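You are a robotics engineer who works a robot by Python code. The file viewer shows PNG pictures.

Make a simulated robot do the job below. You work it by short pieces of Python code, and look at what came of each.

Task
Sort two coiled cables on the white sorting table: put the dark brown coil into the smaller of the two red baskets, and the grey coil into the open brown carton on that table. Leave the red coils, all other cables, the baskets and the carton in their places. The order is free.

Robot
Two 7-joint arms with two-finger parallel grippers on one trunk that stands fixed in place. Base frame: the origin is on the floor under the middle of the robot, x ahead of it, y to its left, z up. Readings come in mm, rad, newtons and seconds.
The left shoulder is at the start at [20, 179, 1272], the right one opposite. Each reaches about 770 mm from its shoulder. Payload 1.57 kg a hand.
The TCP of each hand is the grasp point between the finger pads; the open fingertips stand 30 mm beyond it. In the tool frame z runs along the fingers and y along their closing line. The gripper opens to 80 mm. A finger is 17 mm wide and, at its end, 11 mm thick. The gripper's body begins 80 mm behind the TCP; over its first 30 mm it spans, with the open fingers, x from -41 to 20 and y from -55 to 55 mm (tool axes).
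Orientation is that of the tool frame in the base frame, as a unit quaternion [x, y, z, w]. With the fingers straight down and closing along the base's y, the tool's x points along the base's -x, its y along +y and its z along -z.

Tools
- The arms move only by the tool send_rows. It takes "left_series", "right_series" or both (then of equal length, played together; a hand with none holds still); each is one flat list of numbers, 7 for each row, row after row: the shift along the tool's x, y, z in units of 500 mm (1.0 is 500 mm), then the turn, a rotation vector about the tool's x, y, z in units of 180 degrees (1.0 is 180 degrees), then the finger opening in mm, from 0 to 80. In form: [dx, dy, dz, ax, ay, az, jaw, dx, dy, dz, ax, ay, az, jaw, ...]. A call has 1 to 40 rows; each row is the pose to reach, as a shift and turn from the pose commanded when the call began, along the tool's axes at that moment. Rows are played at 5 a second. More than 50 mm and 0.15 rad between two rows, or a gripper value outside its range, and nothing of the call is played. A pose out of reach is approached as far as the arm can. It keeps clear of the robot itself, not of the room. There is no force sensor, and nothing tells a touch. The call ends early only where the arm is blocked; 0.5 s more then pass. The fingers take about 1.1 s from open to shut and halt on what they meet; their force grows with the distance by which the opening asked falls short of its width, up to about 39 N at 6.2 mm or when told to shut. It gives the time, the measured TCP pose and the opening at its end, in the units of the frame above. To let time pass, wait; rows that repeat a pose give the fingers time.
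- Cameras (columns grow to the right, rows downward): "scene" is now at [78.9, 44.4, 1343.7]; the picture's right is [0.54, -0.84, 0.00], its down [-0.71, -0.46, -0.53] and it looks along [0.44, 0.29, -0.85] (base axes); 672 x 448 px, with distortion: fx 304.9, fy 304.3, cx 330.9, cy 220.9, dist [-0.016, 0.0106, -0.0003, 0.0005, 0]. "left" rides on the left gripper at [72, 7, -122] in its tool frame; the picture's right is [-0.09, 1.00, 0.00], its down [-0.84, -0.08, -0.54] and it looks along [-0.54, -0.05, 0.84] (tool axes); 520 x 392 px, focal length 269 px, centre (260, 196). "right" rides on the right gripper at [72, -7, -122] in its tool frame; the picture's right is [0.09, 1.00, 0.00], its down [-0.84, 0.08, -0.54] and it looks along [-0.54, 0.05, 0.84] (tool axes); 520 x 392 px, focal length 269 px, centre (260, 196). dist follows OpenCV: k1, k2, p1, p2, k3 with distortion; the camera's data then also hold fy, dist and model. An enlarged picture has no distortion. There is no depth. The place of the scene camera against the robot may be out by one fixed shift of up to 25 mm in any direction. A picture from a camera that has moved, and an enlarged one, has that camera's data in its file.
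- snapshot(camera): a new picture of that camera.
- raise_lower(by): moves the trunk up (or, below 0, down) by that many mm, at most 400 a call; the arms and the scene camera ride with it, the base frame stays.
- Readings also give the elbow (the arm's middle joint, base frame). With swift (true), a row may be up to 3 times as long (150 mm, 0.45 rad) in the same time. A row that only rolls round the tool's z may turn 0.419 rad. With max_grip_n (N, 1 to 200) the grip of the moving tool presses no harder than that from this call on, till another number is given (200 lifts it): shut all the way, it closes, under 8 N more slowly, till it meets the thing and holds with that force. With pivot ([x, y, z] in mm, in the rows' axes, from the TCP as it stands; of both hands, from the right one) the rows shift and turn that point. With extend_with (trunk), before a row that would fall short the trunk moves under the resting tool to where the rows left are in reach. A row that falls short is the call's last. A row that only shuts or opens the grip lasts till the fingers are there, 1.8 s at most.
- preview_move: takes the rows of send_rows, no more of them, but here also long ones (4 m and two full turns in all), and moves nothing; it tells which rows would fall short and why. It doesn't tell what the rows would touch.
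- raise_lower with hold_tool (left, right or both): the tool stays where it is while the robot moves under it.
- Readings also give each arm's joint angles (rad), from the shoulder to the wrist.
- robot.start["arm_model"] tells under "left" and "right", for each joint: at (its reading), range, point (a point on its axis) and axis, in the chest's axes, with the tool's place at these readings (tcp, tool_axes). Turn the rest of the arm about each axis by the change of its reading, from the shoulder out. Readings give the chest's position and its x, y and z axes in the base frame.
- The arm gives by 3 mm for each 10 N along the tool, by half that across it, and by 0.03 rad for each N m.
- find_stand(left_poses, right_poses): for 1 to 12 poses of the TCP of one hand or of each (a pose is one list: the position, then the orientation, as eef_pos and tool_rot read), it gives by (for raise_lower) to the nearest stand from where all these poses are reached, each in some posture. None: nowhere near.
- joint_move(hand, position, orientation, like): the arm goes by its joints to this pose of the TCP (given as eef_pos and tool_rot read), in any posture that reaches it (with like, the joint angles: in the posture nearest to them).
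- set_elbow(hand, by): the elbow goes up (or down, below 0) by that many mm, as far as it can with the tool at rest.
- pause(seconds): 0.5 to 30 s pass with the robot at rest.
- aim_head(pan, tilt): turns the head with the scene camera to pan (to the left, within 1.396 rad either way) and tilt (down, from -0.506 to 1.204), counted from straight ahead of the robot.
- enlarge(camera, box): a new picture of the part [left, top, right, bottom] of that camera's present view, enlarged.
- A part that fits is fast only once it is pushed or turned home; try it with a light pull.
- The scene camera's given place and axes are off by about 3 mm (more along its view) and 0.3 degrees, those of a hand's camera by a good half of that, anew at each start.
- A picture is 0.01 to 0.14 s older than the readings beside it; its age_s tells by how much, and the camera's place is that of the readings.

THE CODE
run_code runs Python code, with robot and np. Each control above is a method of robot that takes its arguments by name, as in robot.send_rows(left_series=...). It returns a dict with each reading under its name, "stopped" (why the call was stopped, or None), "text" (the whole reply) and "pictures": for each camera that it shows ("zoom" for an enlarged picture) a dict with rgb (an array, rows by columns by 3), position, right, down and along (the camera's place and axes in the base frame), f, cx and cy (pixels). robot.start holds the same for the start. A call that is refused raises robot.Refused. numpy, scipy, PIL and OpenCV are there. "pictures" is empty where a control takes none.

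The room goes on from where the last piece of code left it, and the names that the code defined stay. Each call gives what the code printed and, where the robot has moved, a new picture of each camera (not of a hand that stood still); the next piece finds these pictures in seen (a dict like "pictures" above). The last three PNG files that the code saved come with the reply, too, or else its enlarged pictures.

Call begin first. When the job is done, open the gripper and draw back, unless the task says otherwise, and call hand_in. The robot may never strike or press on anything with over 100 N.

Request:
begin()

```text
The code runs in /workdir/runs/start0.
clock: 0.0
left_eef_pos: [277.8, 392.8, 1194.6]
left_tool_rot: [-0.001, 1.0, 0.0, 0.001]
left_opening: 80.0
left_joint angles: [0.295, 1.986, -0.134, 1.96, 2.005, -1.583, 0.302]
left_elbow: [15.4, 446.3, 1391.3]
right_eef_pos: [398.9, 33.3, 1202.4]
right_tool_rot: [-0.001, 1.0, 0.0, 0.0]
right_opening: 80.1
right_joint angles: [2.042, 0.201, -1.73, 1.449, -1.107, 1.574, -1.93]
right_elbow: [282.2, -211.8, 1400.1]
trunk travel left (down, up): [-325.0, 245.0]
chest position: [0.3, -0.4, 1272.1]
chest axes: [[1.0, 0.0004, 0.0], [-0.0004, 1.0, 0.0], [0.0, 0.0, 1.0]]
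head pan, tilt: [0.572, 1.014]
at 0 s; pictures: scene, right, left
```

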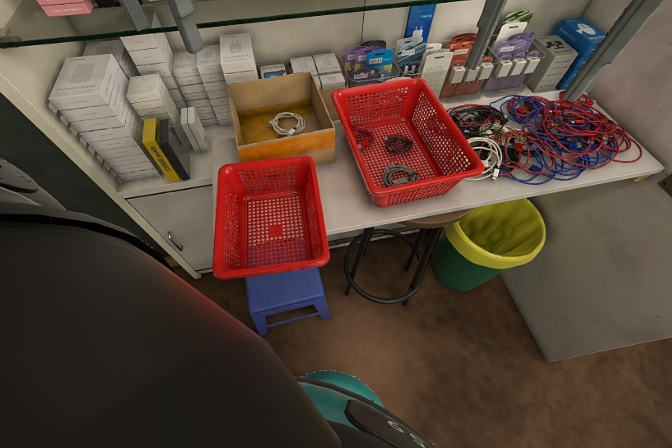

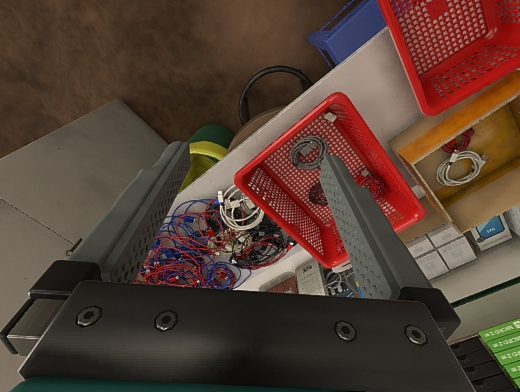

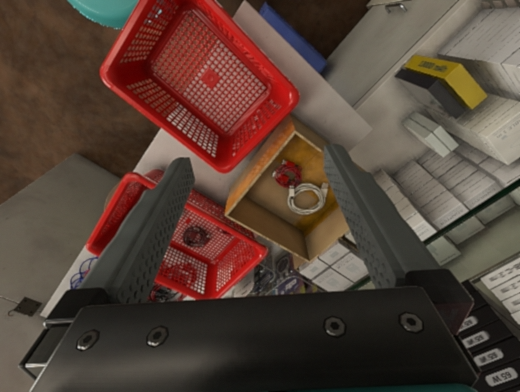

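```python
s=robot.start
print(s.keys())
for k,v in s['pictures'].items():
    print(k,{a:(b if a!='rgb' else b.shape) for a,b in v.items()})
print(s['arm_model'])
print(s['text'])
r=robot.enlarge(camera='scene',box=[320,70,500,220])
r2=robot.enlarge(camera='scene',box=[200,60,360,290])
r3=robot.enlarge(camera='right',box=[230,80,430,280])
```

```text
dict_keys(['stopped', 'text', 'clock', 'left_eef_pos', 'left_tool_rot', 'left_opening', 'left_joint angles', 'left_elbow', 'right_eef_pos', 'right_tool_rot', 'right_opening', 'right_joint angles', 'right_elbow', 'trunk travel left (down, up)', 'chest position', 'chest axes', 'head pan, tilt', 'pictures', 'arm_model'])
scene {'position': array([  78.9,   44.4, 1343.7]), 'right': array([ 0.5416, -0.8406,  0.    ]), 'down': array([-0.7136, -0.4598, -0.5285]), 'along': array([ 0.4443,  0.2863, -0.8489]), 'f': 304.9, 'cx': 330.9, 'cy': 220.9, 'fy': 304.3, 'dist': array([-0.016 ,  0.0106, -0.0003,  0.0005,  0.    ]), 'model': 'radial', 'age_s': 0.043, 'rgb': (448, 672, 3)}
right {'position': array([ 327.2,   26.2, 1325. ]), 'right': array([-9.210e-02,  9.958e-01,  2.000e-04]), 'down': array([0.8379, 0.0774, 0.5402]), 'along': array([ 0.5379,  0.0499, -0.8416]), 'f': 268.7, 'cx': 260.0, 'cy': 196.0, 'age_s': 0.046, 'rgb': (392, 520, 3)}
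left {'position': array([ 204.6,  398.5, 1317.3]), 'right': array([0.089 , 0.996 , 0.0032]), 'down': array([ 0.8356, -0.0763,  0.5439]), 'along': array([ 0.542 , -0.0457, -0.8391]), 'f': 268.7, 'cx': 260.0, 'cy': 196.0, 'age_s': 0.036, 'rgb': (392, 520, 3)}
{'left': {'at': [0.29583, 1.98636, -0.13422, 1.95948, 2.00556, -1.58249, 0.30281], 'range': [[-1.15192, 2.96706], [-0.40143, 2.56563], [-2.56563, 2.56563], [0.03491, 2.51327], [-2.86234, 2.86234], [-2.00713, 2.00713], [-3.00197, 3.00197]], 'point': [[20.0, 113.2, 0.0], [20.0, 179.2, 0.0], [9.7, 259.1, 33.7], [13.6, 447.2, 117.3], [103.2, 446.2, 130.4], [277.7, 392.0, 132.7], [277.8, 392.0, 77.7]], 'axis': [[0.0, -1.0, 0.0], [0.9566, 0.0, 0.2915], [0.1177, -0.9149, -0.3862], [0.1363, 0.4001, -0.9063], [-0.9549, 0.2967, -0.0127], [-0.2967, -0.955, -0.0014], [-0.0013, -0.001, 1.0]], 'slides': [False, False, False, False, False, False, False], 'tcp': [278.0, 392.2, -77.3], 'tool_axes': [[-1.0, -0.0015, -0.0013], [-0.0015, 1.0, 0.001], [0.0013, 0.001, -1.0]]}, 'right': {'at': [2.04204, 0.20106, -1.72997, 1.44862, -1.10654, 1.57359, -1.93103], 'range': [[-1.15192, 2.96706], [-0.40143, 2.56563], [-2.56563, 2.56563], [0.03491, 2.51327], [-2.86234, 2.86234], [-2.00713, 2.00713], [-3.00197, 3.00197]], 'point': [[20.0, -113.2, 0.0], [20.0, -179.2, 0.0], [96.3, -196.7, 38.9], [281.2, -210.0, 128.1], [335.2, -138.4, 141.0], [399.6, 32.6, 141.5], [399.6, 32.6, 86.5]], 'axis': [[0.0, -1.0, 0.0], [0.454, 0.0, -0.891], [0.8731, -0.1998, 0.4448], [-0.42, 0.1553, 0.8941], [0.3522, 0.9359, 0.0029], [-0.9359, 0.3522, 0.0], [0.0, 0.0001, -1.0]], 'slides': [False, False, False, False, False, False, False], 'tcp': [399.6, 32.6, -68.5], 'tool_axes': [[-1.0, -0.0002, 0.0], [-0.0002, 1.0, 0.0001], [0.0, 0.0001, -1.0]]}}
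clock: 0.0
left_eef_pos: [277.8, 392.8, 1194.6]
left_tool_rot: [-0.001, 1.0, 0.0, 0.001]
left_opening: 80.0
left_joint angles: [0.295, 1.986, -0.134, 1.96, 2.005, -1.583, 0.302]
left_elbow: [15.4, 446.3, 1391.3]
right_eef_pos: [398.9, 33.3, 1202.4]
right_tool_rot: [-0.001, 1.0, 0.0, 0.0]
right_opening: 80.1
right_joint angles: [2.042, 0.201, -1.73, 1.449, -1.107, 1.574, -1.93]
right_elbow: [282.2, -211.8, 1400.1]
trunk travel left (down, up): [-325.0, 245.0]
chest position: [0.3, -0.4, 1272.1]
chest axes: [[1.0, 0.0004, 0.0], [-0.0004, 1.0, 0.0], [0.0, 0.0, 1.0]]
head pan, tilt: [0.572, 1.014]
at 0 s; pictures: 002_zoom.png, 003_zoom.png, 004_zoom.png
```

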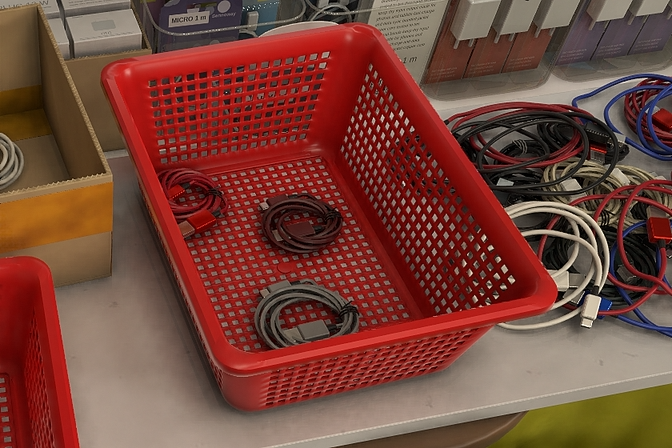

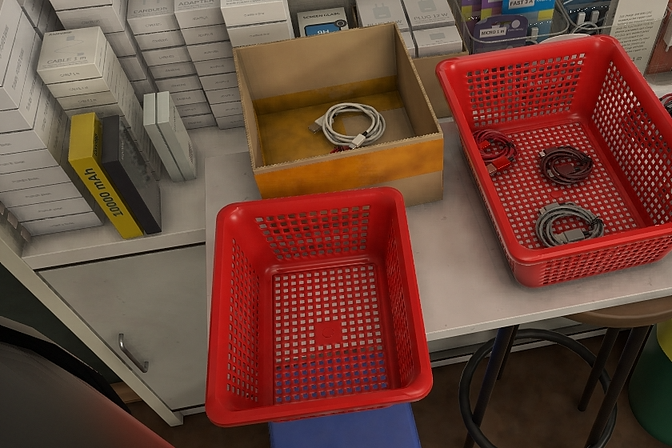

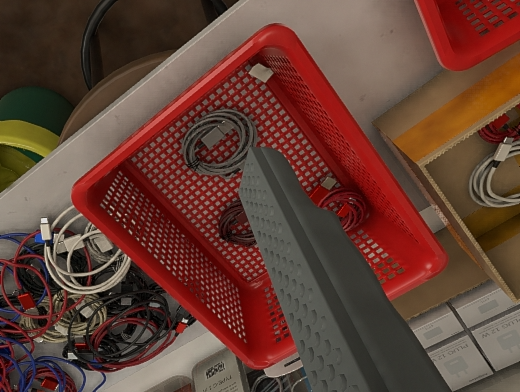

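```python
import cv2
from scipy.spatial.transform import Rotation as R
from PIL import Image
def ray(c,u,v):
    if 'dist' in c and c.get('dist') is not None:
        K=np.array([[c['f'],0,c['cx']],[0,c.get('fy',c['f']),c['cy']],[0,0,1]])
        x,y=cv2.undistortPoints(np.array([[[u,v]]],float),K,np.array(c['dist']))[0,0]
    else:
        x=(u-c['cx'])/c['f'];y=(v-c['cy'])/c.get('fy',c['f'])
    d=np.array(c['along'])+x*np.array(c['right'])+y*np.array(c['down'])
    return np.array(c['position'],float),d/np.linalg.norm(d)
def tri(*obs):
    A=np.zeros((3,3));b=np.zeros(3);rs=[]
    for c,u,v in obs:
        p,d=ray(c,u,v);M=np.eye(3)-np.outer(d,d);A+=M;b+=M@p;rs.append((p,M))
    X=np.linalg.solve(A,b)
    return X.round(1),[round(float(np.linalg.norm(M@(X-p))),1) for p,M in rs]
def onz(c,u,v,z):
    p,d=ray(c,u,v);return (p+d*(z-p[2])/d[2]).round(1)
def proj(c,X):
    d=np.array(X,float)-c['position'];z=d@c['along']
    return np.array([c['cx']+c['f']*(d@c['right'])/z,c['cy']+c.get('fy',c['f'])*(d@c['down'])/z]).round(1)
S0,R0,L0=[s['pictures'][k] for k in('scene','right','left')]
Z1=r['pictures']['zoom'];Z2=r2['pictures']['zoom'];Z3=r3['pictures']['zoom']
print('grey',tri((Z1,305,318),(Z3,219,142)))
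print('brown',tri((Z1,301,224),(Z3,245,222),(L0,196,236)))
print('big NL',tri((Z1,228,368),(Z3,278,29)))
print('big NR',tri((Z1,551,298),(Z3,77,200)))
print('big FL',tri((Z1,107,67),(Z3,442,262)))
print('big FR',tri((Z1,372,29),(Z3,252,368)))
print('white coil',tri((Z2,353,124),(R0,460,168),(L0,306,198)))
print('small FR',tri((Z2,398,192),(R0,427,111),(L0,224,168)))
print('small FL',tri((Z2,222,209),(L0,296,98)))
print('small NR',tri((Z2,427,392),(L0,104,72)))
print('small center',tri((Z2,328,333),(L0,211,78),(R0,437,9)))
print('carton NR',tri((Z2,442,134),(L0,225,214),(R0,389,143)))
print('carton NL',tri((Z2,253,171),(L0,290,118)))
print('carton FR',tri((Z2,394,24),(L0,308,262)))
for k in ('left','right'):
    Image.fromarray(s['pictures'][k]['rgb']).resize((1300,980),Image.LANCZOS).save(k+'0.png')
Image.fromarray(S0['rgb']).resize((1344,896),Image.LANCZOS).save('scene0.png')
```

```text
grey (array([540.8, 152.2, 811.5]), [4.8, 4.8])
brown (array([637.9, 201.4, 806.1]), [4.4, 3.5, 1.3])
big NL (array([408.4, 159.4, 892.3]), [3.0, 3.0])
big NR (array([580.2,   8.5, 887.2]), [2.8, 2.8])
big FL (array([615.4, 381.5, 895. ]), [3.1, 3.1])
big FR (array([805.4, 233. , 875.7]), [3.6, 3.6])
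white coil (array([545.2, 473.5, 813.3]), [0.9, 0.8, 0.2])
small FR (array([423.5, 313.5, 879.3]), [4.3, 3.2, 2.4])
small FL (array([305.3, 446.5, 891.1]), [1.7, 1.7])
small NR (array([248.1, 163.4, 883. ]), [2.0, 2.0])
small center (array([280.6, 306.9, 803.1]), [1.9, 0.8, 1.5])
carton NR (array([498.5, 294.3, 893.8]), [19.9, 16.2, 34.7])
carton NL (array([335.1, 431.1, 920. ]), [7.3, 7.3])
carton FR (array([638.5, 463.9, 911.9]), [3.4, 3.4])
at 0 s; pictures: left0.png, right0.png, scene0.png
```

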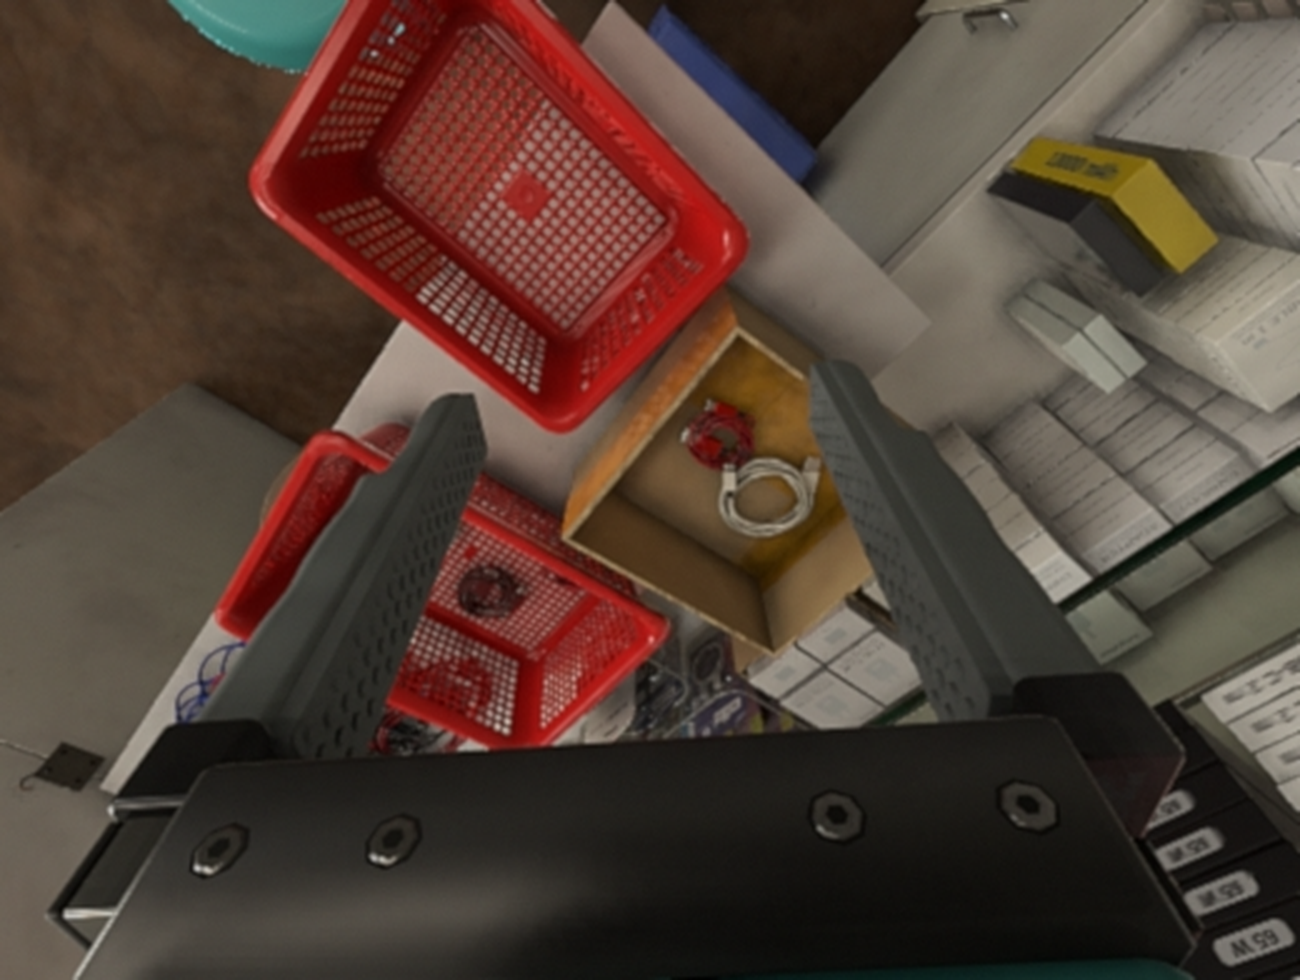

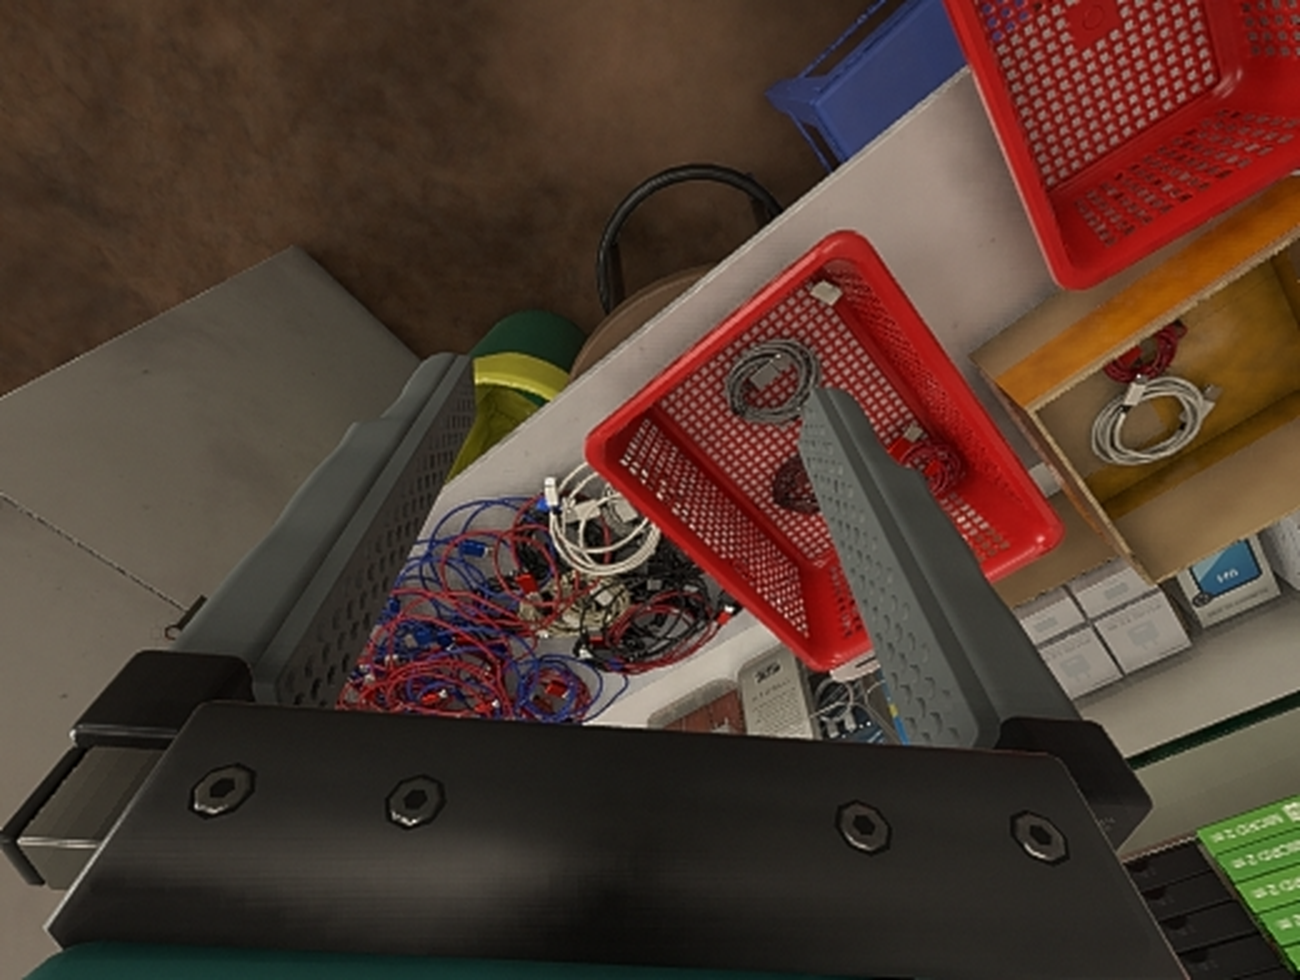

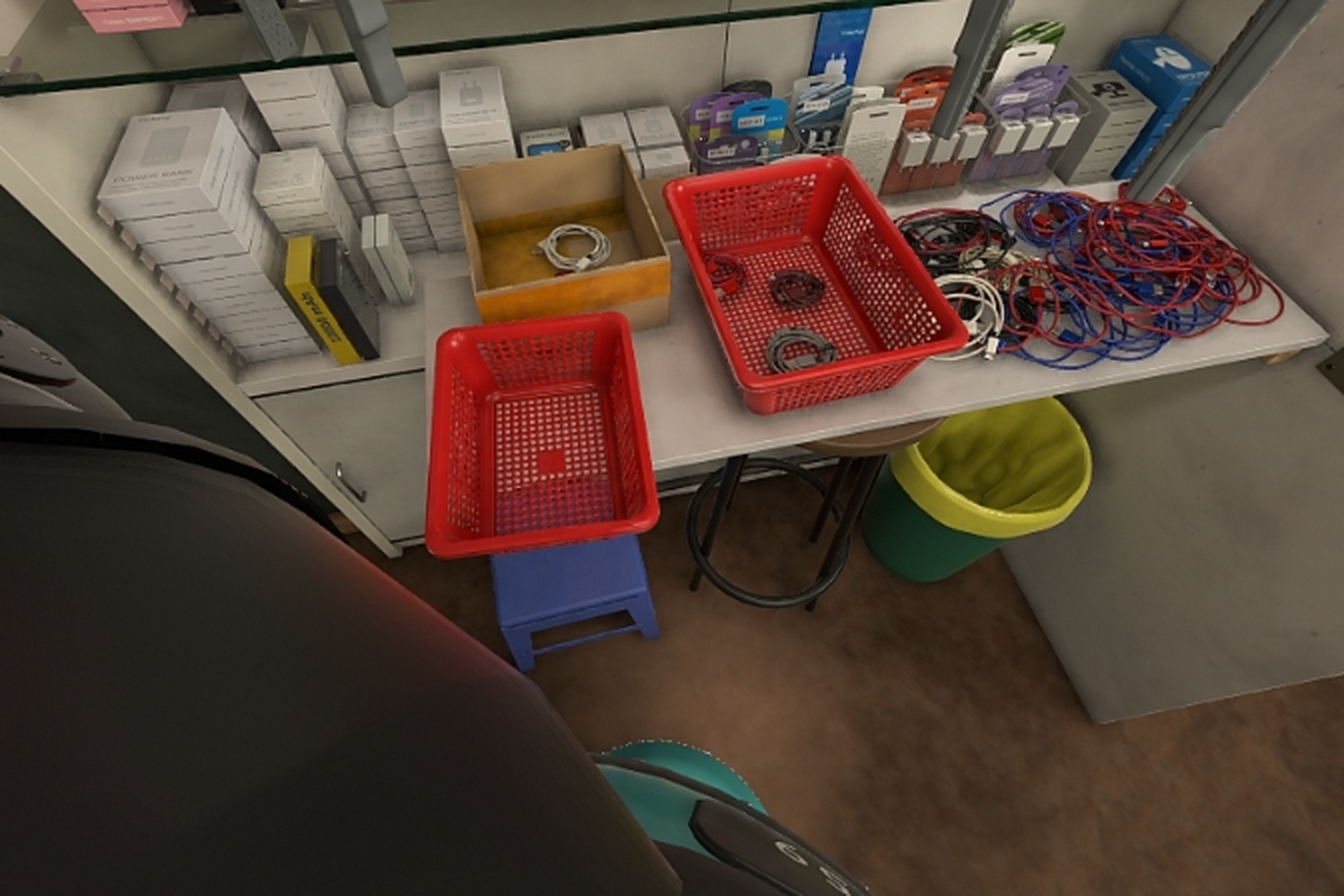

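```python
robot.aim_head(pan=0.572,tilt=0.45)
S1=robot.snapshot(camera='scene')['pictures']['scene']
Image.fromarray(S1['rgb']).resize((1344,896),Image.LANCZOS).save('scene1.png')
print({a:b for a,b in S1.items() if a!='rgb'})
```

```text
{'position': array([ 106.2,   61.9, 1400.6]), 'right': array([ 0.5413, -0.8408,  0.    ]), 'down': array([-0.3656, -0.2354, -0.9005]), 'along': array([ 0.7572,  0.4875, -0.4348]), 'f': 304.9, 'cx': 330.9, 'cy': 220.9, 'fy': 304.3, 'dist': array([-0.016 ,  0.0106, -0.0003,  0.0005,  0.    ]), 'model': 'radial', 'age_s': 0.029}
at 1 s; pictures: scene, scene1.png
```

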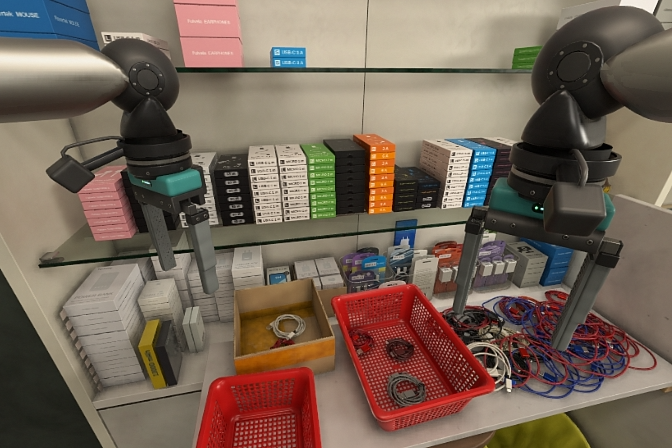

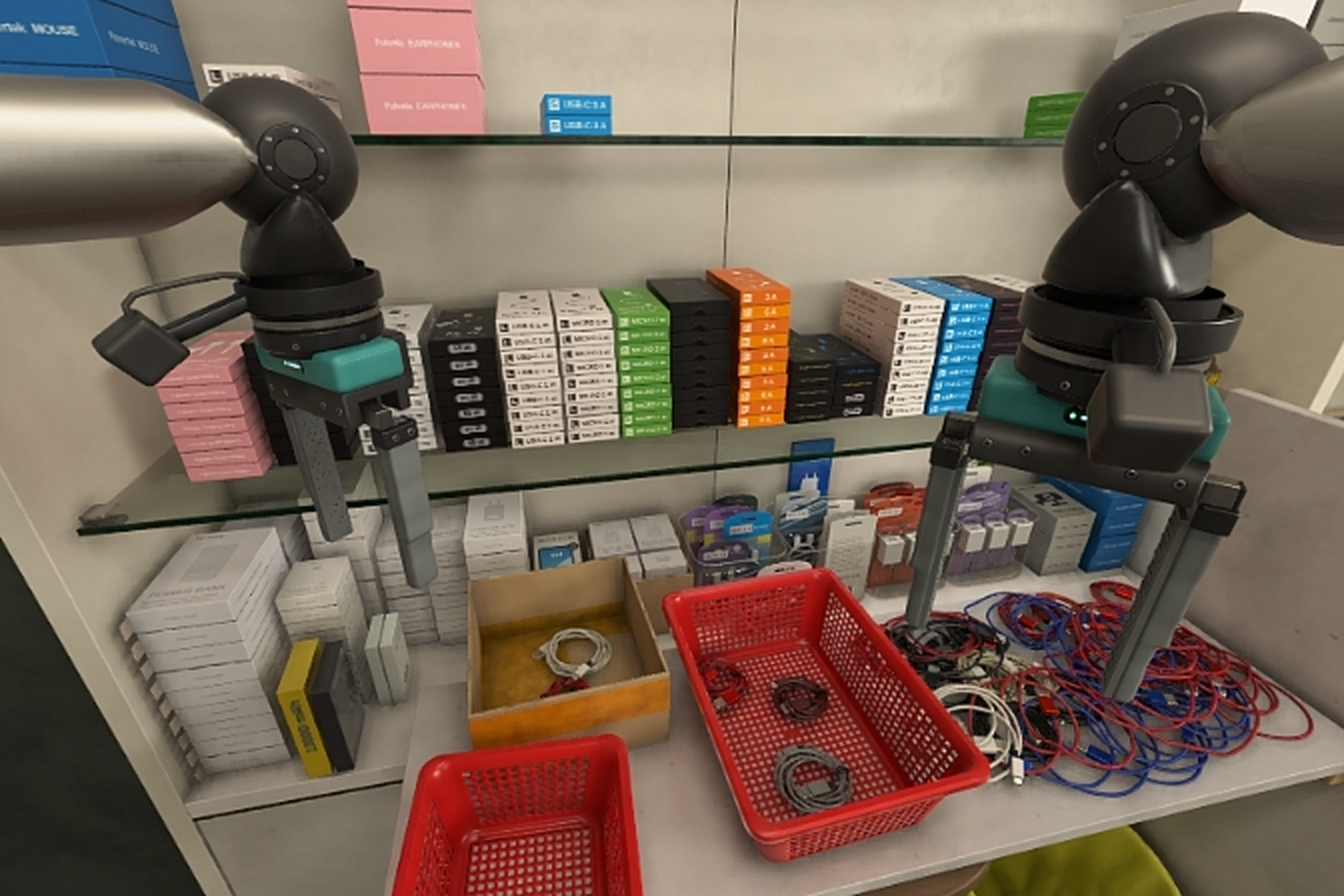

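```python
def plane(c,a,b):
    p,d1=ray(c,*a);_,d2=ray(c,*b);n=np.cross(d1,d2);n/=np.linalg.norm(n);return p,n
def hit(c,uv,pl):
    p,d=ray(c,*uv);return (p+d*((pl[0]-p)@pl[1])/(d@pl[1])).round(0)
plS=plane(S1,(40,265),(470,221.5))
for uv in [(1300/2.5,457/2.5),(1065/2.5,605/2.5),(880/2.5,722/2.5)]: print('L',hit(L0,uv,plS))
for uv in [(1300/2.5,703/2.5),(1130/2.5,765/2.5)]: print('R',hit(R0,uv,plS))
print('carton NR',tri((S0,669/2,259/2),(S1,670/2,673/2),(L0,565/2.5,538/2.5),(R0,1030/2.5,408/2.5)))
print('carton NL',tri((S0,475/2,294/2),(S1,469/2,716/2),(L0,738/2.5,330/2.5)))
print('carton FR',tri((S0,619/2,144/2),(S1,624/2,558/2),(L0,775/2.5,654/2.5),(R0,1155/2.5,585/2.5)))
print('carton FL',onz(S0,456/2,168/2,905),onz(S1,468/2,582/2,905))
print('table corner',tri((S0,426/2,281/2),(S1,420/2,688/2),(L0,929/2.5,323/2.5)))
for uv in [(612,3),(402,323),(105,790)]: print(onz(L0,uv[0]/2.5,uv[1]/2.5,797))
print('red in carton',onz(L0,718/2.5,437/2.5,810),'white',onz(L0,765/2.5,497/2.5,810))
print('small floor', [onz(L0,u/2.5,v/2.5,800) for u,v in [(672,218),(568,333),(378,170),(480,25)]])
```

```text
L [ 395.  697. 1038.]
L [ 481.  607. 1039.]
L [ 572.  513. 1040.]
R [ 416.  155. 1242.]
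R [ 481.  176. 1208.]
carton NR (array([505.7, 308.1, 904. ]), [2.4, 0.7, 3.1, 1.5])
carton NL (array([353.5, 442.4, 906.5]), [0.6, 1.0, 1.5])
carton FR (array([647.3, 470.3, 903.3]), [3.0, 3.8, 3.4, 2.8])
carton FL [498.  604.4 905. ] [491.8 602.4 905. ]
table corner (array([399.3, 601.9, 805.6]), [0.8, 1.2, 0.5])
[175.6 378.8 797. ]
[365.4 188.1 797. ]
[ 937.1 -373.   797. ]
red in carton [483.7 433.7 810. ] white [549.3 474.  810. ]
small floor [array([305.5, 407.2, 800. ]), array([384.3, 318.5, 800. ]), array([255.4, 204.4, 800. ]), array([179.5, 294.3, 800. ])]
at 1 s; pictures: none, as the robot has not moved
```

```python
print([onz(R0,u/2.5,v/2.5,1039) for u,v in [(1300,703),(1130,765)]])
st=dict(s)
def upd(r):
    global st
    for k,v in r.items():
        if k not in('pictures',): st[k]=v
    return r
def ori(yaw,tilt,roll=0,side=0):
    B=R.from_matrix(np.array([[-1,0,0],[0,1,0],[0,0,-1]]))
    return R.from_euler('z',yaw,degrees=True)*R.from_euler('x',side,degrees=True)*R.from_euler('y',-tilt,degrees=True)*B*R.from_euler('z',roll,degrees=True)
def pose(h): return np.array(st[h+'_eef_pos'],float),R.from_quat(st[h+'_tool_rot'])
jaw={'left':80,'right':80}
def rows(h,wps,step=30,astep=0.10,j=None):
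    p0,q0=pose(h);out=[];pc,qc=p0,q0
    j=jaw[h] if j is None else j
    for p,q in wps:
        p=np.array(p,float);q=qc if q is None else q
        rv=(qc.inv()*q).as_rotvec()
        n=max(1,int(np.ceil(max(np.linalg.norm(p-pc)/step,np.linalg.norm(rv)/astep))))
        for i in range(1,n+1):
            pi=pc+(p-pc)*i/n;qi=qc*R.from_rotvec(rv*i/n)
            out+=list(q0.inv().apply(pi-p0)/500)+list((q0.inv()*qi).as_rotvec()/np.pi)+[j]
        pc,qc=p,q
    return [float(x) for x in out]
def show(h):
    print(h,st[h+'_eef_pos'],st[h+'_tool_rot'],'open',st[h+'_opening'],'J',st[h+'_joint angles'],'elb',st[h+'_elbow'],'chest',st['chest position'],'stopped',st['stopped'])
def go(h,wps,step=30,astep=0.10,j=None,**kw):
    rw=rows(h,wps,step,astep,j)
    if j is not None: jaw[h]=j
    r=upd(robot.send_rows(**{h+'_series':rw},**kw));show(h);return r
def prev(h,wps,step=45,astep=0.14):
    r=robot.preview_move(**{h+'_series':rows(h,wps,step,astep)});print(r['text']);return r
def P(p,q): return [float(x) for x in list(p)+list(q.as_quat())]
print(ori(0,25).as_matrix().round(2))
for yaw in (0,20,45):
  for tilt in (10,15,20,25,30,35):
    q=ori(yaw,tilt);tip=np.array([638,201,800.]);p=tip-q.apply([0,0,30])
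    r=robot.find_stand(left_poses=[P(p,q),P(p+[-20,0,120],q)])
    print(yaw,tilt,r.get('by'),r['text'][:150])
```

```text
[array([ 632.1,  469.2, 1039. ]), array([ 703. ,  391.9, 1039. ])]
[[-0.91  0.    0.42]
 [ 0.    1.    0.  ]
 [-0.42  0.   -0.91]]
0 10 None by: None
0 15 None by: None
0 20 None by: None
0 25 -200.0 by: -200.0
0 30 -200.0 by: -200.0
0 35 -200.0 by: -200.0
20 10 None by: None
20 15 None by: None
20 20 None by: None
20 25 -200.0 by: -200.0
20 30 -200.0 by: -200.0
20 35 -200.0 by: -200.0
45 10 None by: None
45 15 None by: None
45 20 None by: None
45 25 None by: None
45 30 None by: None
45 35 -200.0 by: -200.0
at 1 s; pictures: scene
```

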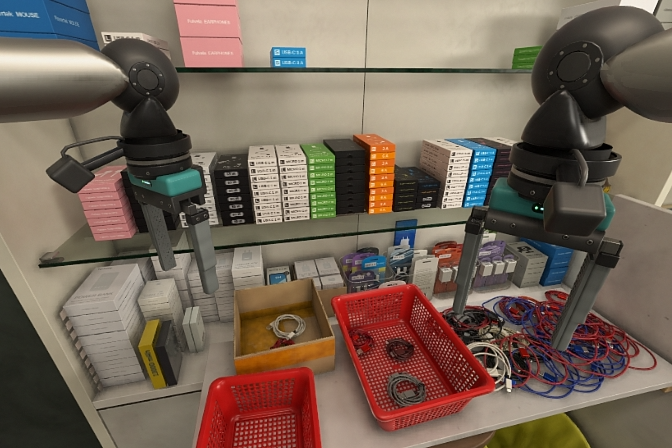

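```python
robot.aim_head(pan=0.45,tilt=0.85)
w=[([470,90,1070],ori(33,0))]
prev('right',w)
r=go('right',w)
R1=robot.snapshot(camera='right')['pictures']['right']
print(proj(R1,[541,152,811]),proj(R1,[638,201,806]))
u,v=(proj(R1,[541,152,811])+proj(R1,[638,201,806]))/2
R1z=robot.enlarge(camera='right',box=[int(u-80),int(v-60),int(u+80),int(v+60)])['pictures']['zoom']
```

```text
every row is in reach
right [471.4, 90.4, 1069.7] [-0.283, 0.959, 0.002, -0.003] open 80.1 J [1.698, -0.108, -1.792, 0.918, -1.319, 1.466, -2.719] elb [302.9, -120.5, 1300.6] chest [0.2, -0.5, 1272.1] stopped None
[262.8 152.5] [250.1 207.9]
at 4 s; pictures: scene, right, 031_zoom.png
```

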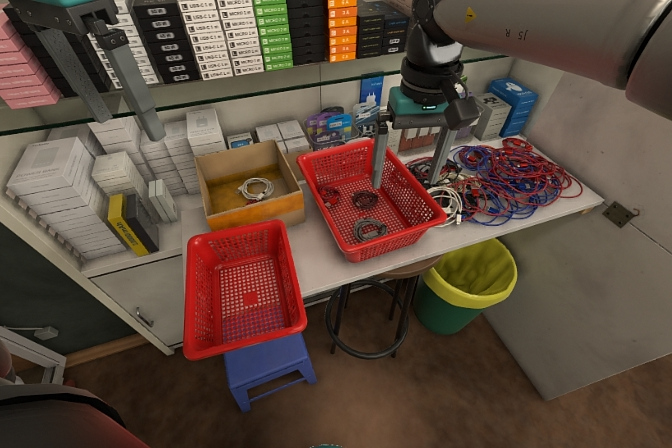

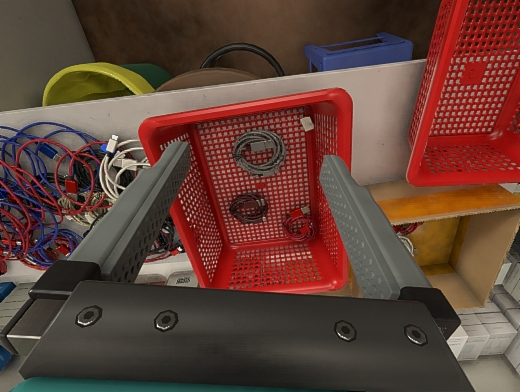

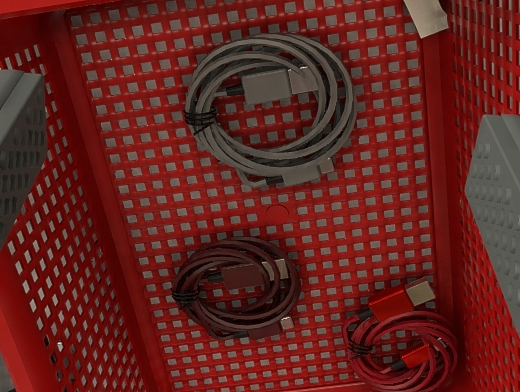

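```python
Rg=robot.enlarge(camera='right',box=[216,121,302,186])['pictures']['zoom']
Rb=robot.enlarge(camera='right',box=[206,177,292,242])['pictures']['zoom']
S2=robot.snapshot(camera='scene')['pictures']['scene']
S2z=robot.enlarge(camera='scene',box=[312,178,424,253])['pictures']['zoom']
for n,pts in dict(grey=[(186,108),(357,108),(272,34),(272,186),(200,119)],brown=[(174,290),(301,290),(238,239),(238,341),(185,296)]).items():
    print(n,[onz(R1z,u,v,808) for u,v in pts])
```

```text
grey [array([570.6, 117.6, 808. ]), array([520.7, 181.2, 808. ]), array([517.3, 127.4, 808. ]), array([578.4, 175.5, 808. ]), array([571.1, 126.1, 808. ])]
brown [array([660.8, 173.2, 808. ]), array([618.7, 227. , 808. ]), array([613.8, 180.9, 808. ]), array([667.5, 221.3, 808. ]), array([660.4, 180.2, 808. ])]
at 4 s; pictures: 033_zoom.png, 034_zoom.png, 036_zoom.png
```

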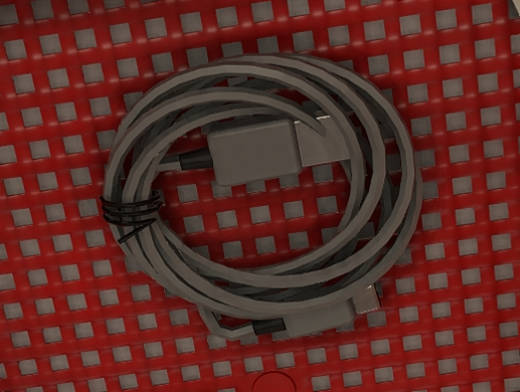

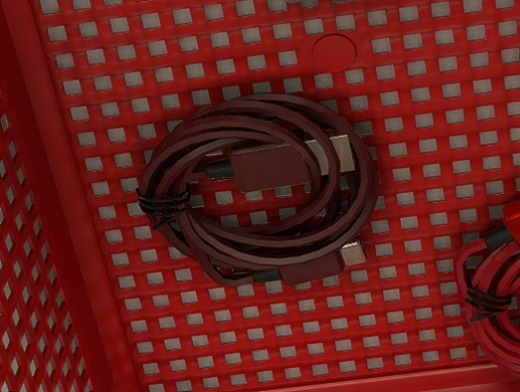

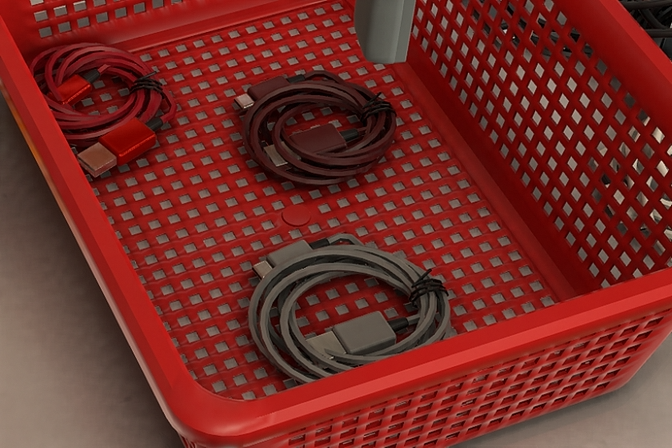

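```python
def zoomat(cam,X,half=43,c=None):
    c=robot.snapshot(camera=cam)['pictures'][cam] if c is None else c
    u,v=proj(c,X);H,W=c['rgb'].shape[:2];hh=half*H/W
    u=np.clip(u,half,W-half);v=np.clip(v,hh,H-hh)
    return robot.enlarge(camera=cam,box=[int(u-half),int(v-hh),int(u+half),int(v+hh)])['pictures']['zoom']
w=[([410,170,1050],ori(5,8))]
prev('right',w)
```

```text
every row is in reach
at 4 s; pictures: scene
```

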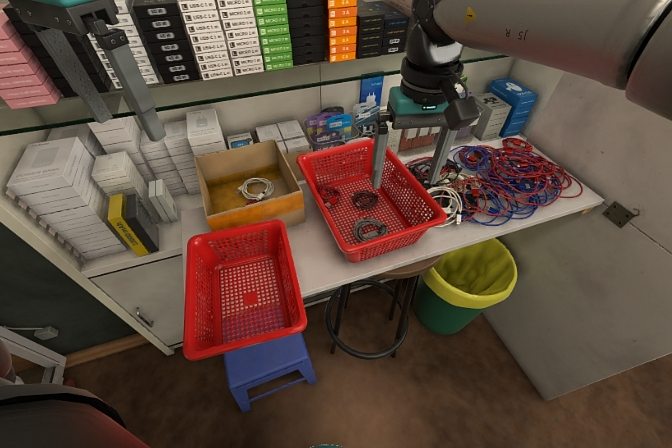

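```python
w=[([445,175,1050],ori(0,4))]
r=go('right',w)
R2=robot.snapshot(camera='right')['pictures']['right']
Rg2=zoomat('right',[546,150,808],c=R2)
Rb2=zoomat('right',[640,200,808],c=R2)
```

```text
right [446.7, 173.7, 1051.9] [0.002, 0.999, -0.001, 0.037] open 80.1 J [1.669, -0.367, -1.841, 0.75, -1.351, 1.401, -2.044] elb [281.4, -49.8, 1294.3] chest [0.3, -0.5, 1272.1] stopped None
at 6 s; pictures: scene, right, 041_zoom.png, 042_zoom.png
```

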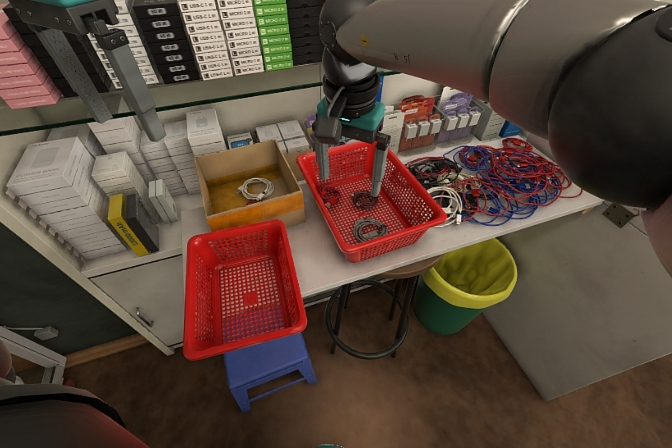

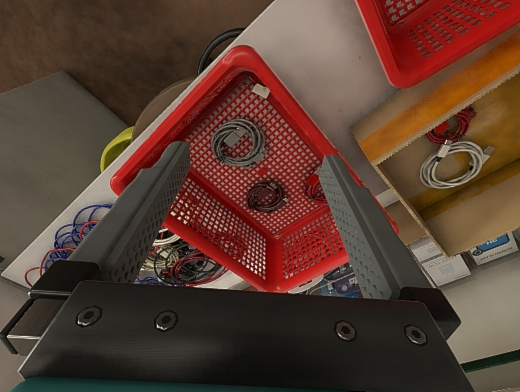

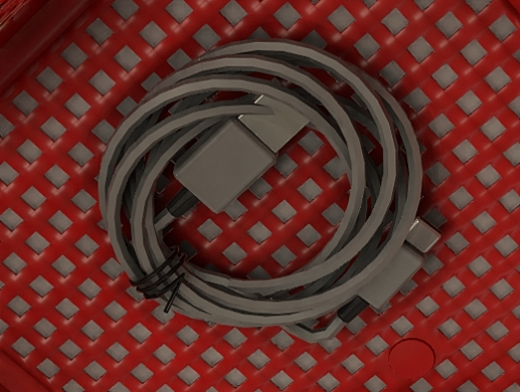

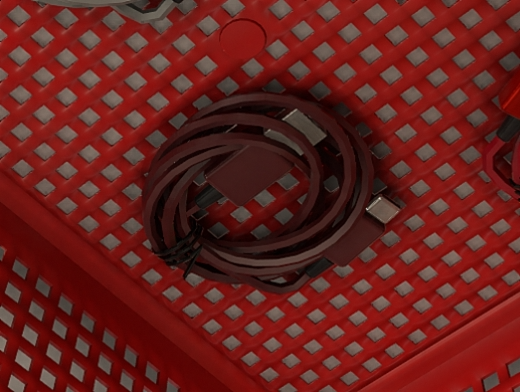

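```python
print('dot',tri((Rb,334,50),(Rb2,242,38),(Rg2,412,359)))
print('g plug corner',tri((Rg,219,186),(Rg2,217,213)))
print('g plug corner2',tri((Rg,298,172),(Rg2,277,157)))
print('g small tip',tri((Rg,365,299),(Rg2,423,236)))
print('g tie end',tri((Rg,119,242),(Rg2,167,311)))
print('g tie',tri((Rg,130,211),(Rg2,158,277)))
print('b small tip',tri((Rb,353,255),(Rb2,383,209)))
print('b tie end',tri((Rb,152,229),(Rb2,185,277)))
print('b plug',tri((Rb,241,192),(Rb2,242,207)))
def ortho(c,cx,cy,z,half=60,sc=6,grid=10):
    n=int(2*half*sc);ii,jj=np.mgrid[0:n,0:n]
    X=np.stack([cx+half-ii/sc,cy+half-jj/sc,np.full(ii.shape,z)],-1)-np.array(c['position'])
    zz=X@np.array(c['along']);x=X@np.array(c['right'])/zz;y=X@np.array(c['down'])/zz
    if c.get('dist') is not None:
        k1,k2=c['dist'][:2];r2=x*x+y*y;f=1+k1*r2+k2*r2*r2;x=x*f;y=y*f
    im=cv2.remap(np.ascontiguousarray(c['rgb']),(c['cx']+c['f']*x).astype('f4'),(c['cy']+c.get('fy',c['f'])*y).astype('f4'),cv2.INTER_CUBIC)
    im=(255*(im/255.)**0.7).astype('u1')
    if grid:
        for g in range(int(np.ceil((cx-half)/grid))*grid,int(cx+half),grid):
            i=int((cx+half-g)*sc);cv2.line(im,(0,i),(12,i),(255,255,0),1);cv2.putText(im,str(g),(14,i+4),0,0.4,(255,255,0),1)
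            for h in range(int(np.ceil((cy-half)/grid))*grid,int(cy+half),grid):
                j=int((cy+half-h)*sc);cv2.circle(im,(j,i),1,(0,255,255),-1)
        for h in range(int(np.ceil((cy-half)/grid))*grid,int(cy+half),grid):
            j=int((cy+half-h)*sc);cv2.putText(im,str(h),(j-12,12),0,0.4,(255,255,0),1)
    return im
Image.fromarray(np.hstack([ortho(c,548,151,808,55) for c in (Rg,Rg2)])).save('og.png')
Image.fromarray(np.hstack([ortho(c,640,200,808,55) for c in (Rb,Rb2)])).save('ob.png')
```

```text
dot (array([593.1, 190.4, 799.7]), [0.2, 0.1, 0.4])
g plug corner (array([550.2, 138.8, 810.4]), [0.2, 0.2])
g plug corner2 (array([535.4, 152.6, 808.1]), [0.4, 0.4])
g small tip (array([552.9, 189.4, 807.8]), [0.1, 0.1])
g tie end (array([577. , 127.2, 813.5]), [0.2, 0.2])
g tie (array([568.9, 124.7, 811.4]), [0.5, 0.5])
b small tip (array([640. , 234.7, 808.9]), [0.4, 0.4])
b tie end (array([666.6, 181.1, 812.8]), [0.1, 0.1])
b plug (array([642.4, 195.1, 809.2]), [0.0, 0.0])
at 6 s; pictures: og.png, ob.png
```

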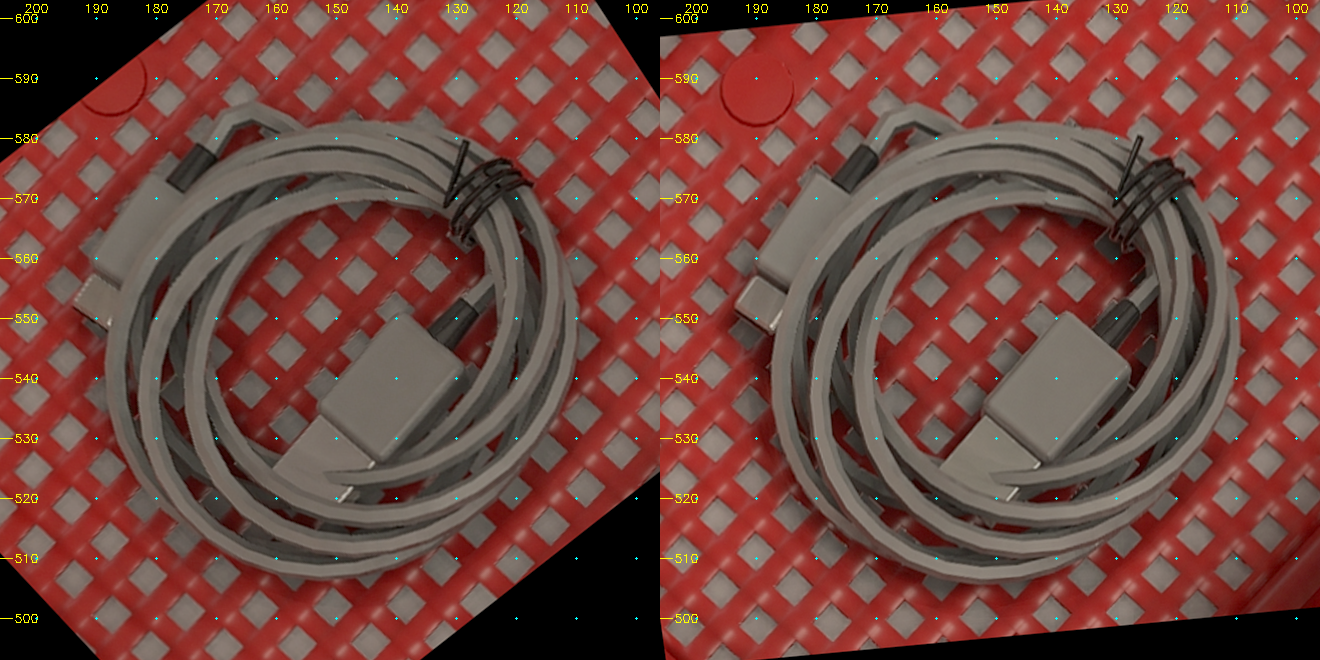

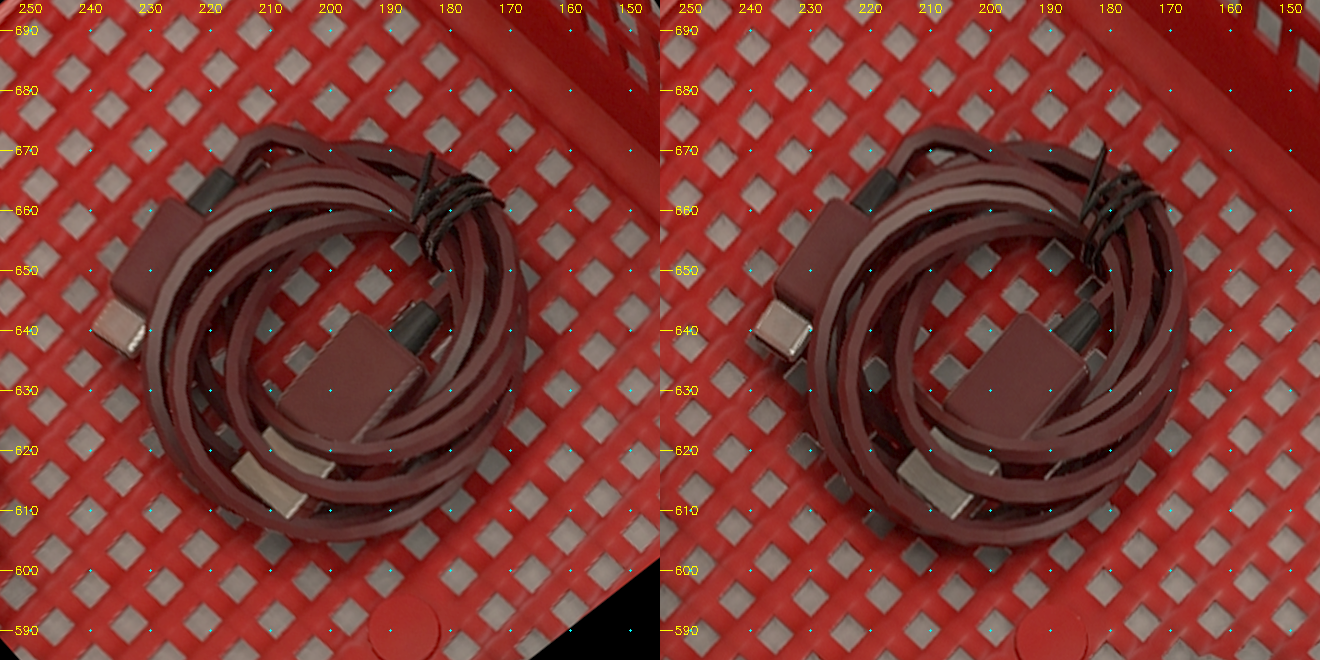

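```python
Rc=zoomat('right',[520,450,810],half=100,c=R2)
r=go('right',[([399,33,1202],ori(0,0))])
robot.aim_head(pan=-0.9,tilt=0.75)
Sr=robot.snapshot(camera='scene')['pictures']['scene']
robot.aim_head(pan=1.39,tilt=0.6)
Sl=robot.snapshot(camera='scene')['pictures']['scene']
Image.fromarray(np.hstack([Sl['rgb'],Sr['rgb']])).save('lr.png')
Image.fromarray(np.hstack([ortho(c,500,455,803,170,2,20) for c in (Rc,L0)])).save('oc.png')
upd(robot.aim_head(pan=0.5,tilt=1.2));
```

```text
right [394.9, 34.6, 1202.0] [0.0, 1.0, 0.002, 0.002] open 80.1 J [2.028, 0.209, -1.702, 1.473, -1.127, 1.583, -1.904] elb [281.5, -211.5, 1396.3] chest [-0.3, -0.3, 1270.7] stopped None
at 14 s; pictures: scene, right, lr.png, oc.png
```

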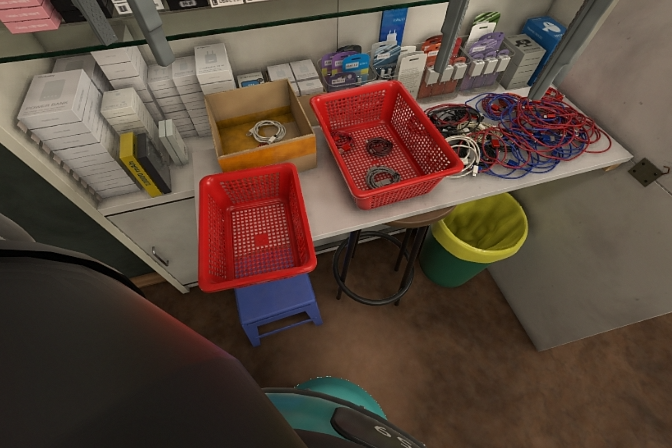

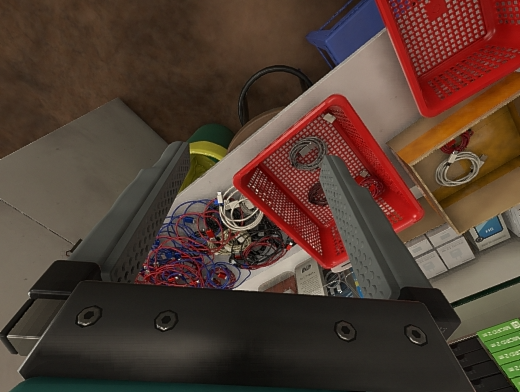

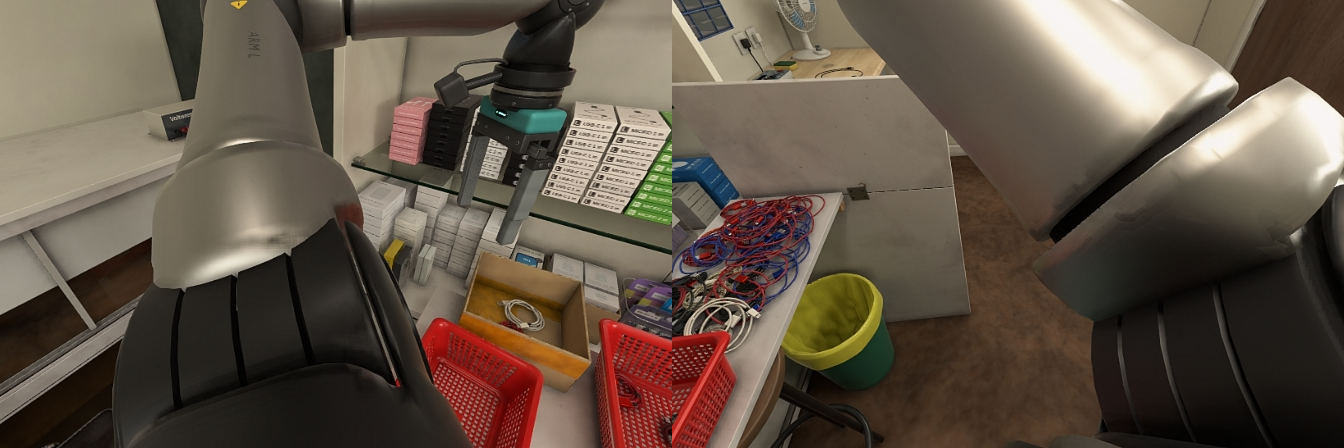

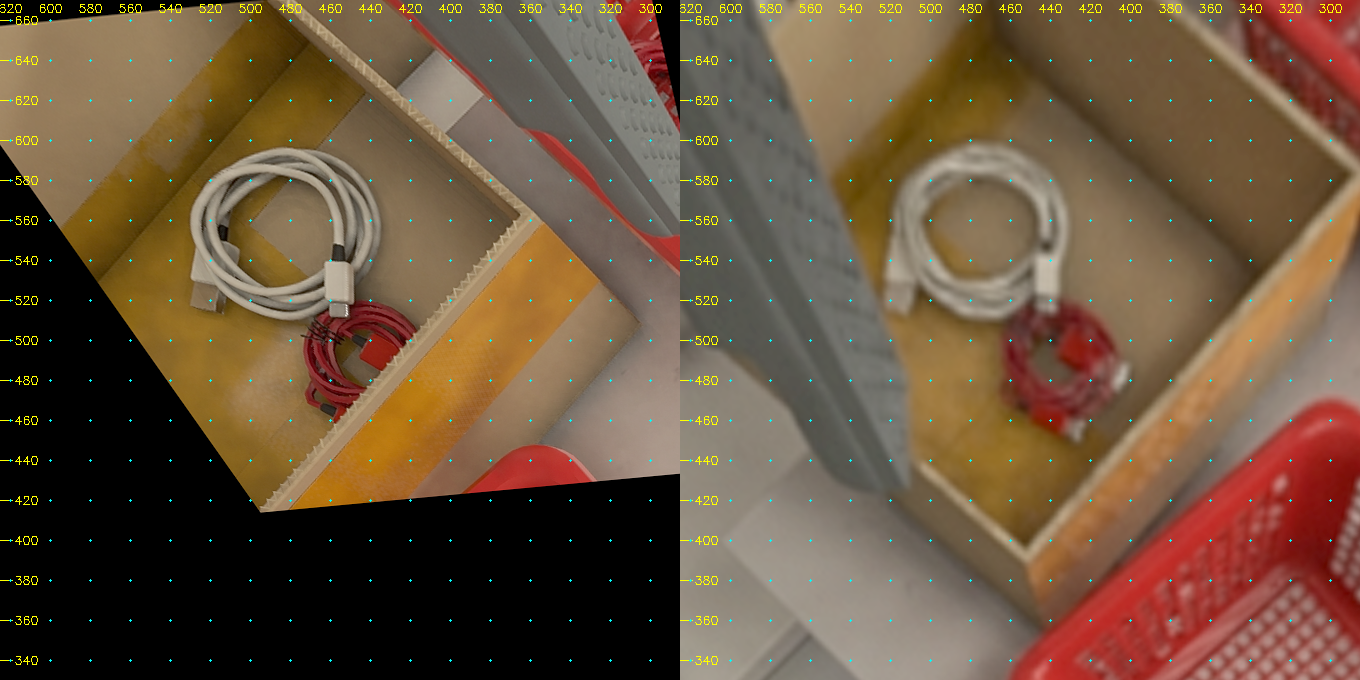

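```python
print('panel',onz(Sr,970-672,312,0),onz(S0,548,361,0))
cmd={'left':(np.array([277.8,392.8,1194.6]),ori(0,0)),'right':(np.array([395.,34.5,1202]),ori(0,0))}
def pose(h): return cmd[h]
def go(h,wps,step=30,astep=0.10,j=None,**kw):
    rw=rows(h,wps,step,astep,j)
    r=upd(robot.send_rows(**{h+'_series':rw},**kw))
    if j is not None: jaw[h]=j
    q=cmd[h][1]
    for p,qq in wps: q=q if qq is None else qq
    cmd[h]=(np.array(p,float),q)
    show(h)
    e=np.array(st[h+'_eef_pos'])-p;ea=(R.from_quat(st[h+'_tool_rot'])*q.inv()).as_rotvec(degrees=True)
    print('  err',e.round(1),ea.round(2))
    if r['stopped'] or np.linalg.norm(e)>6: print(r['text'])
    return r
w=[([370,-200,1260],ori(0,0))]
prev('right',w)
r=go('right',w)
```

```text
panel [ 698.3 -606.     0. ] [ 694.9 -604.6    0. ]
every row is in reach
right [372.2, -201.4, 1260.0] [-0.001, 1.0, 0.002, 0.002] open 80.1 J [2.173, 0.887, -1.691, 1.747, -1.133, 1.836, -2.244] elb [193.3, -387.3, 1386.2] chest [-0.1, -0.3, 1271.0] stopped None
  err [ 2.2 -1.4  0. ] [ 0.23 -0.23  0.11]
at 16 s; pictures: scene, right
```

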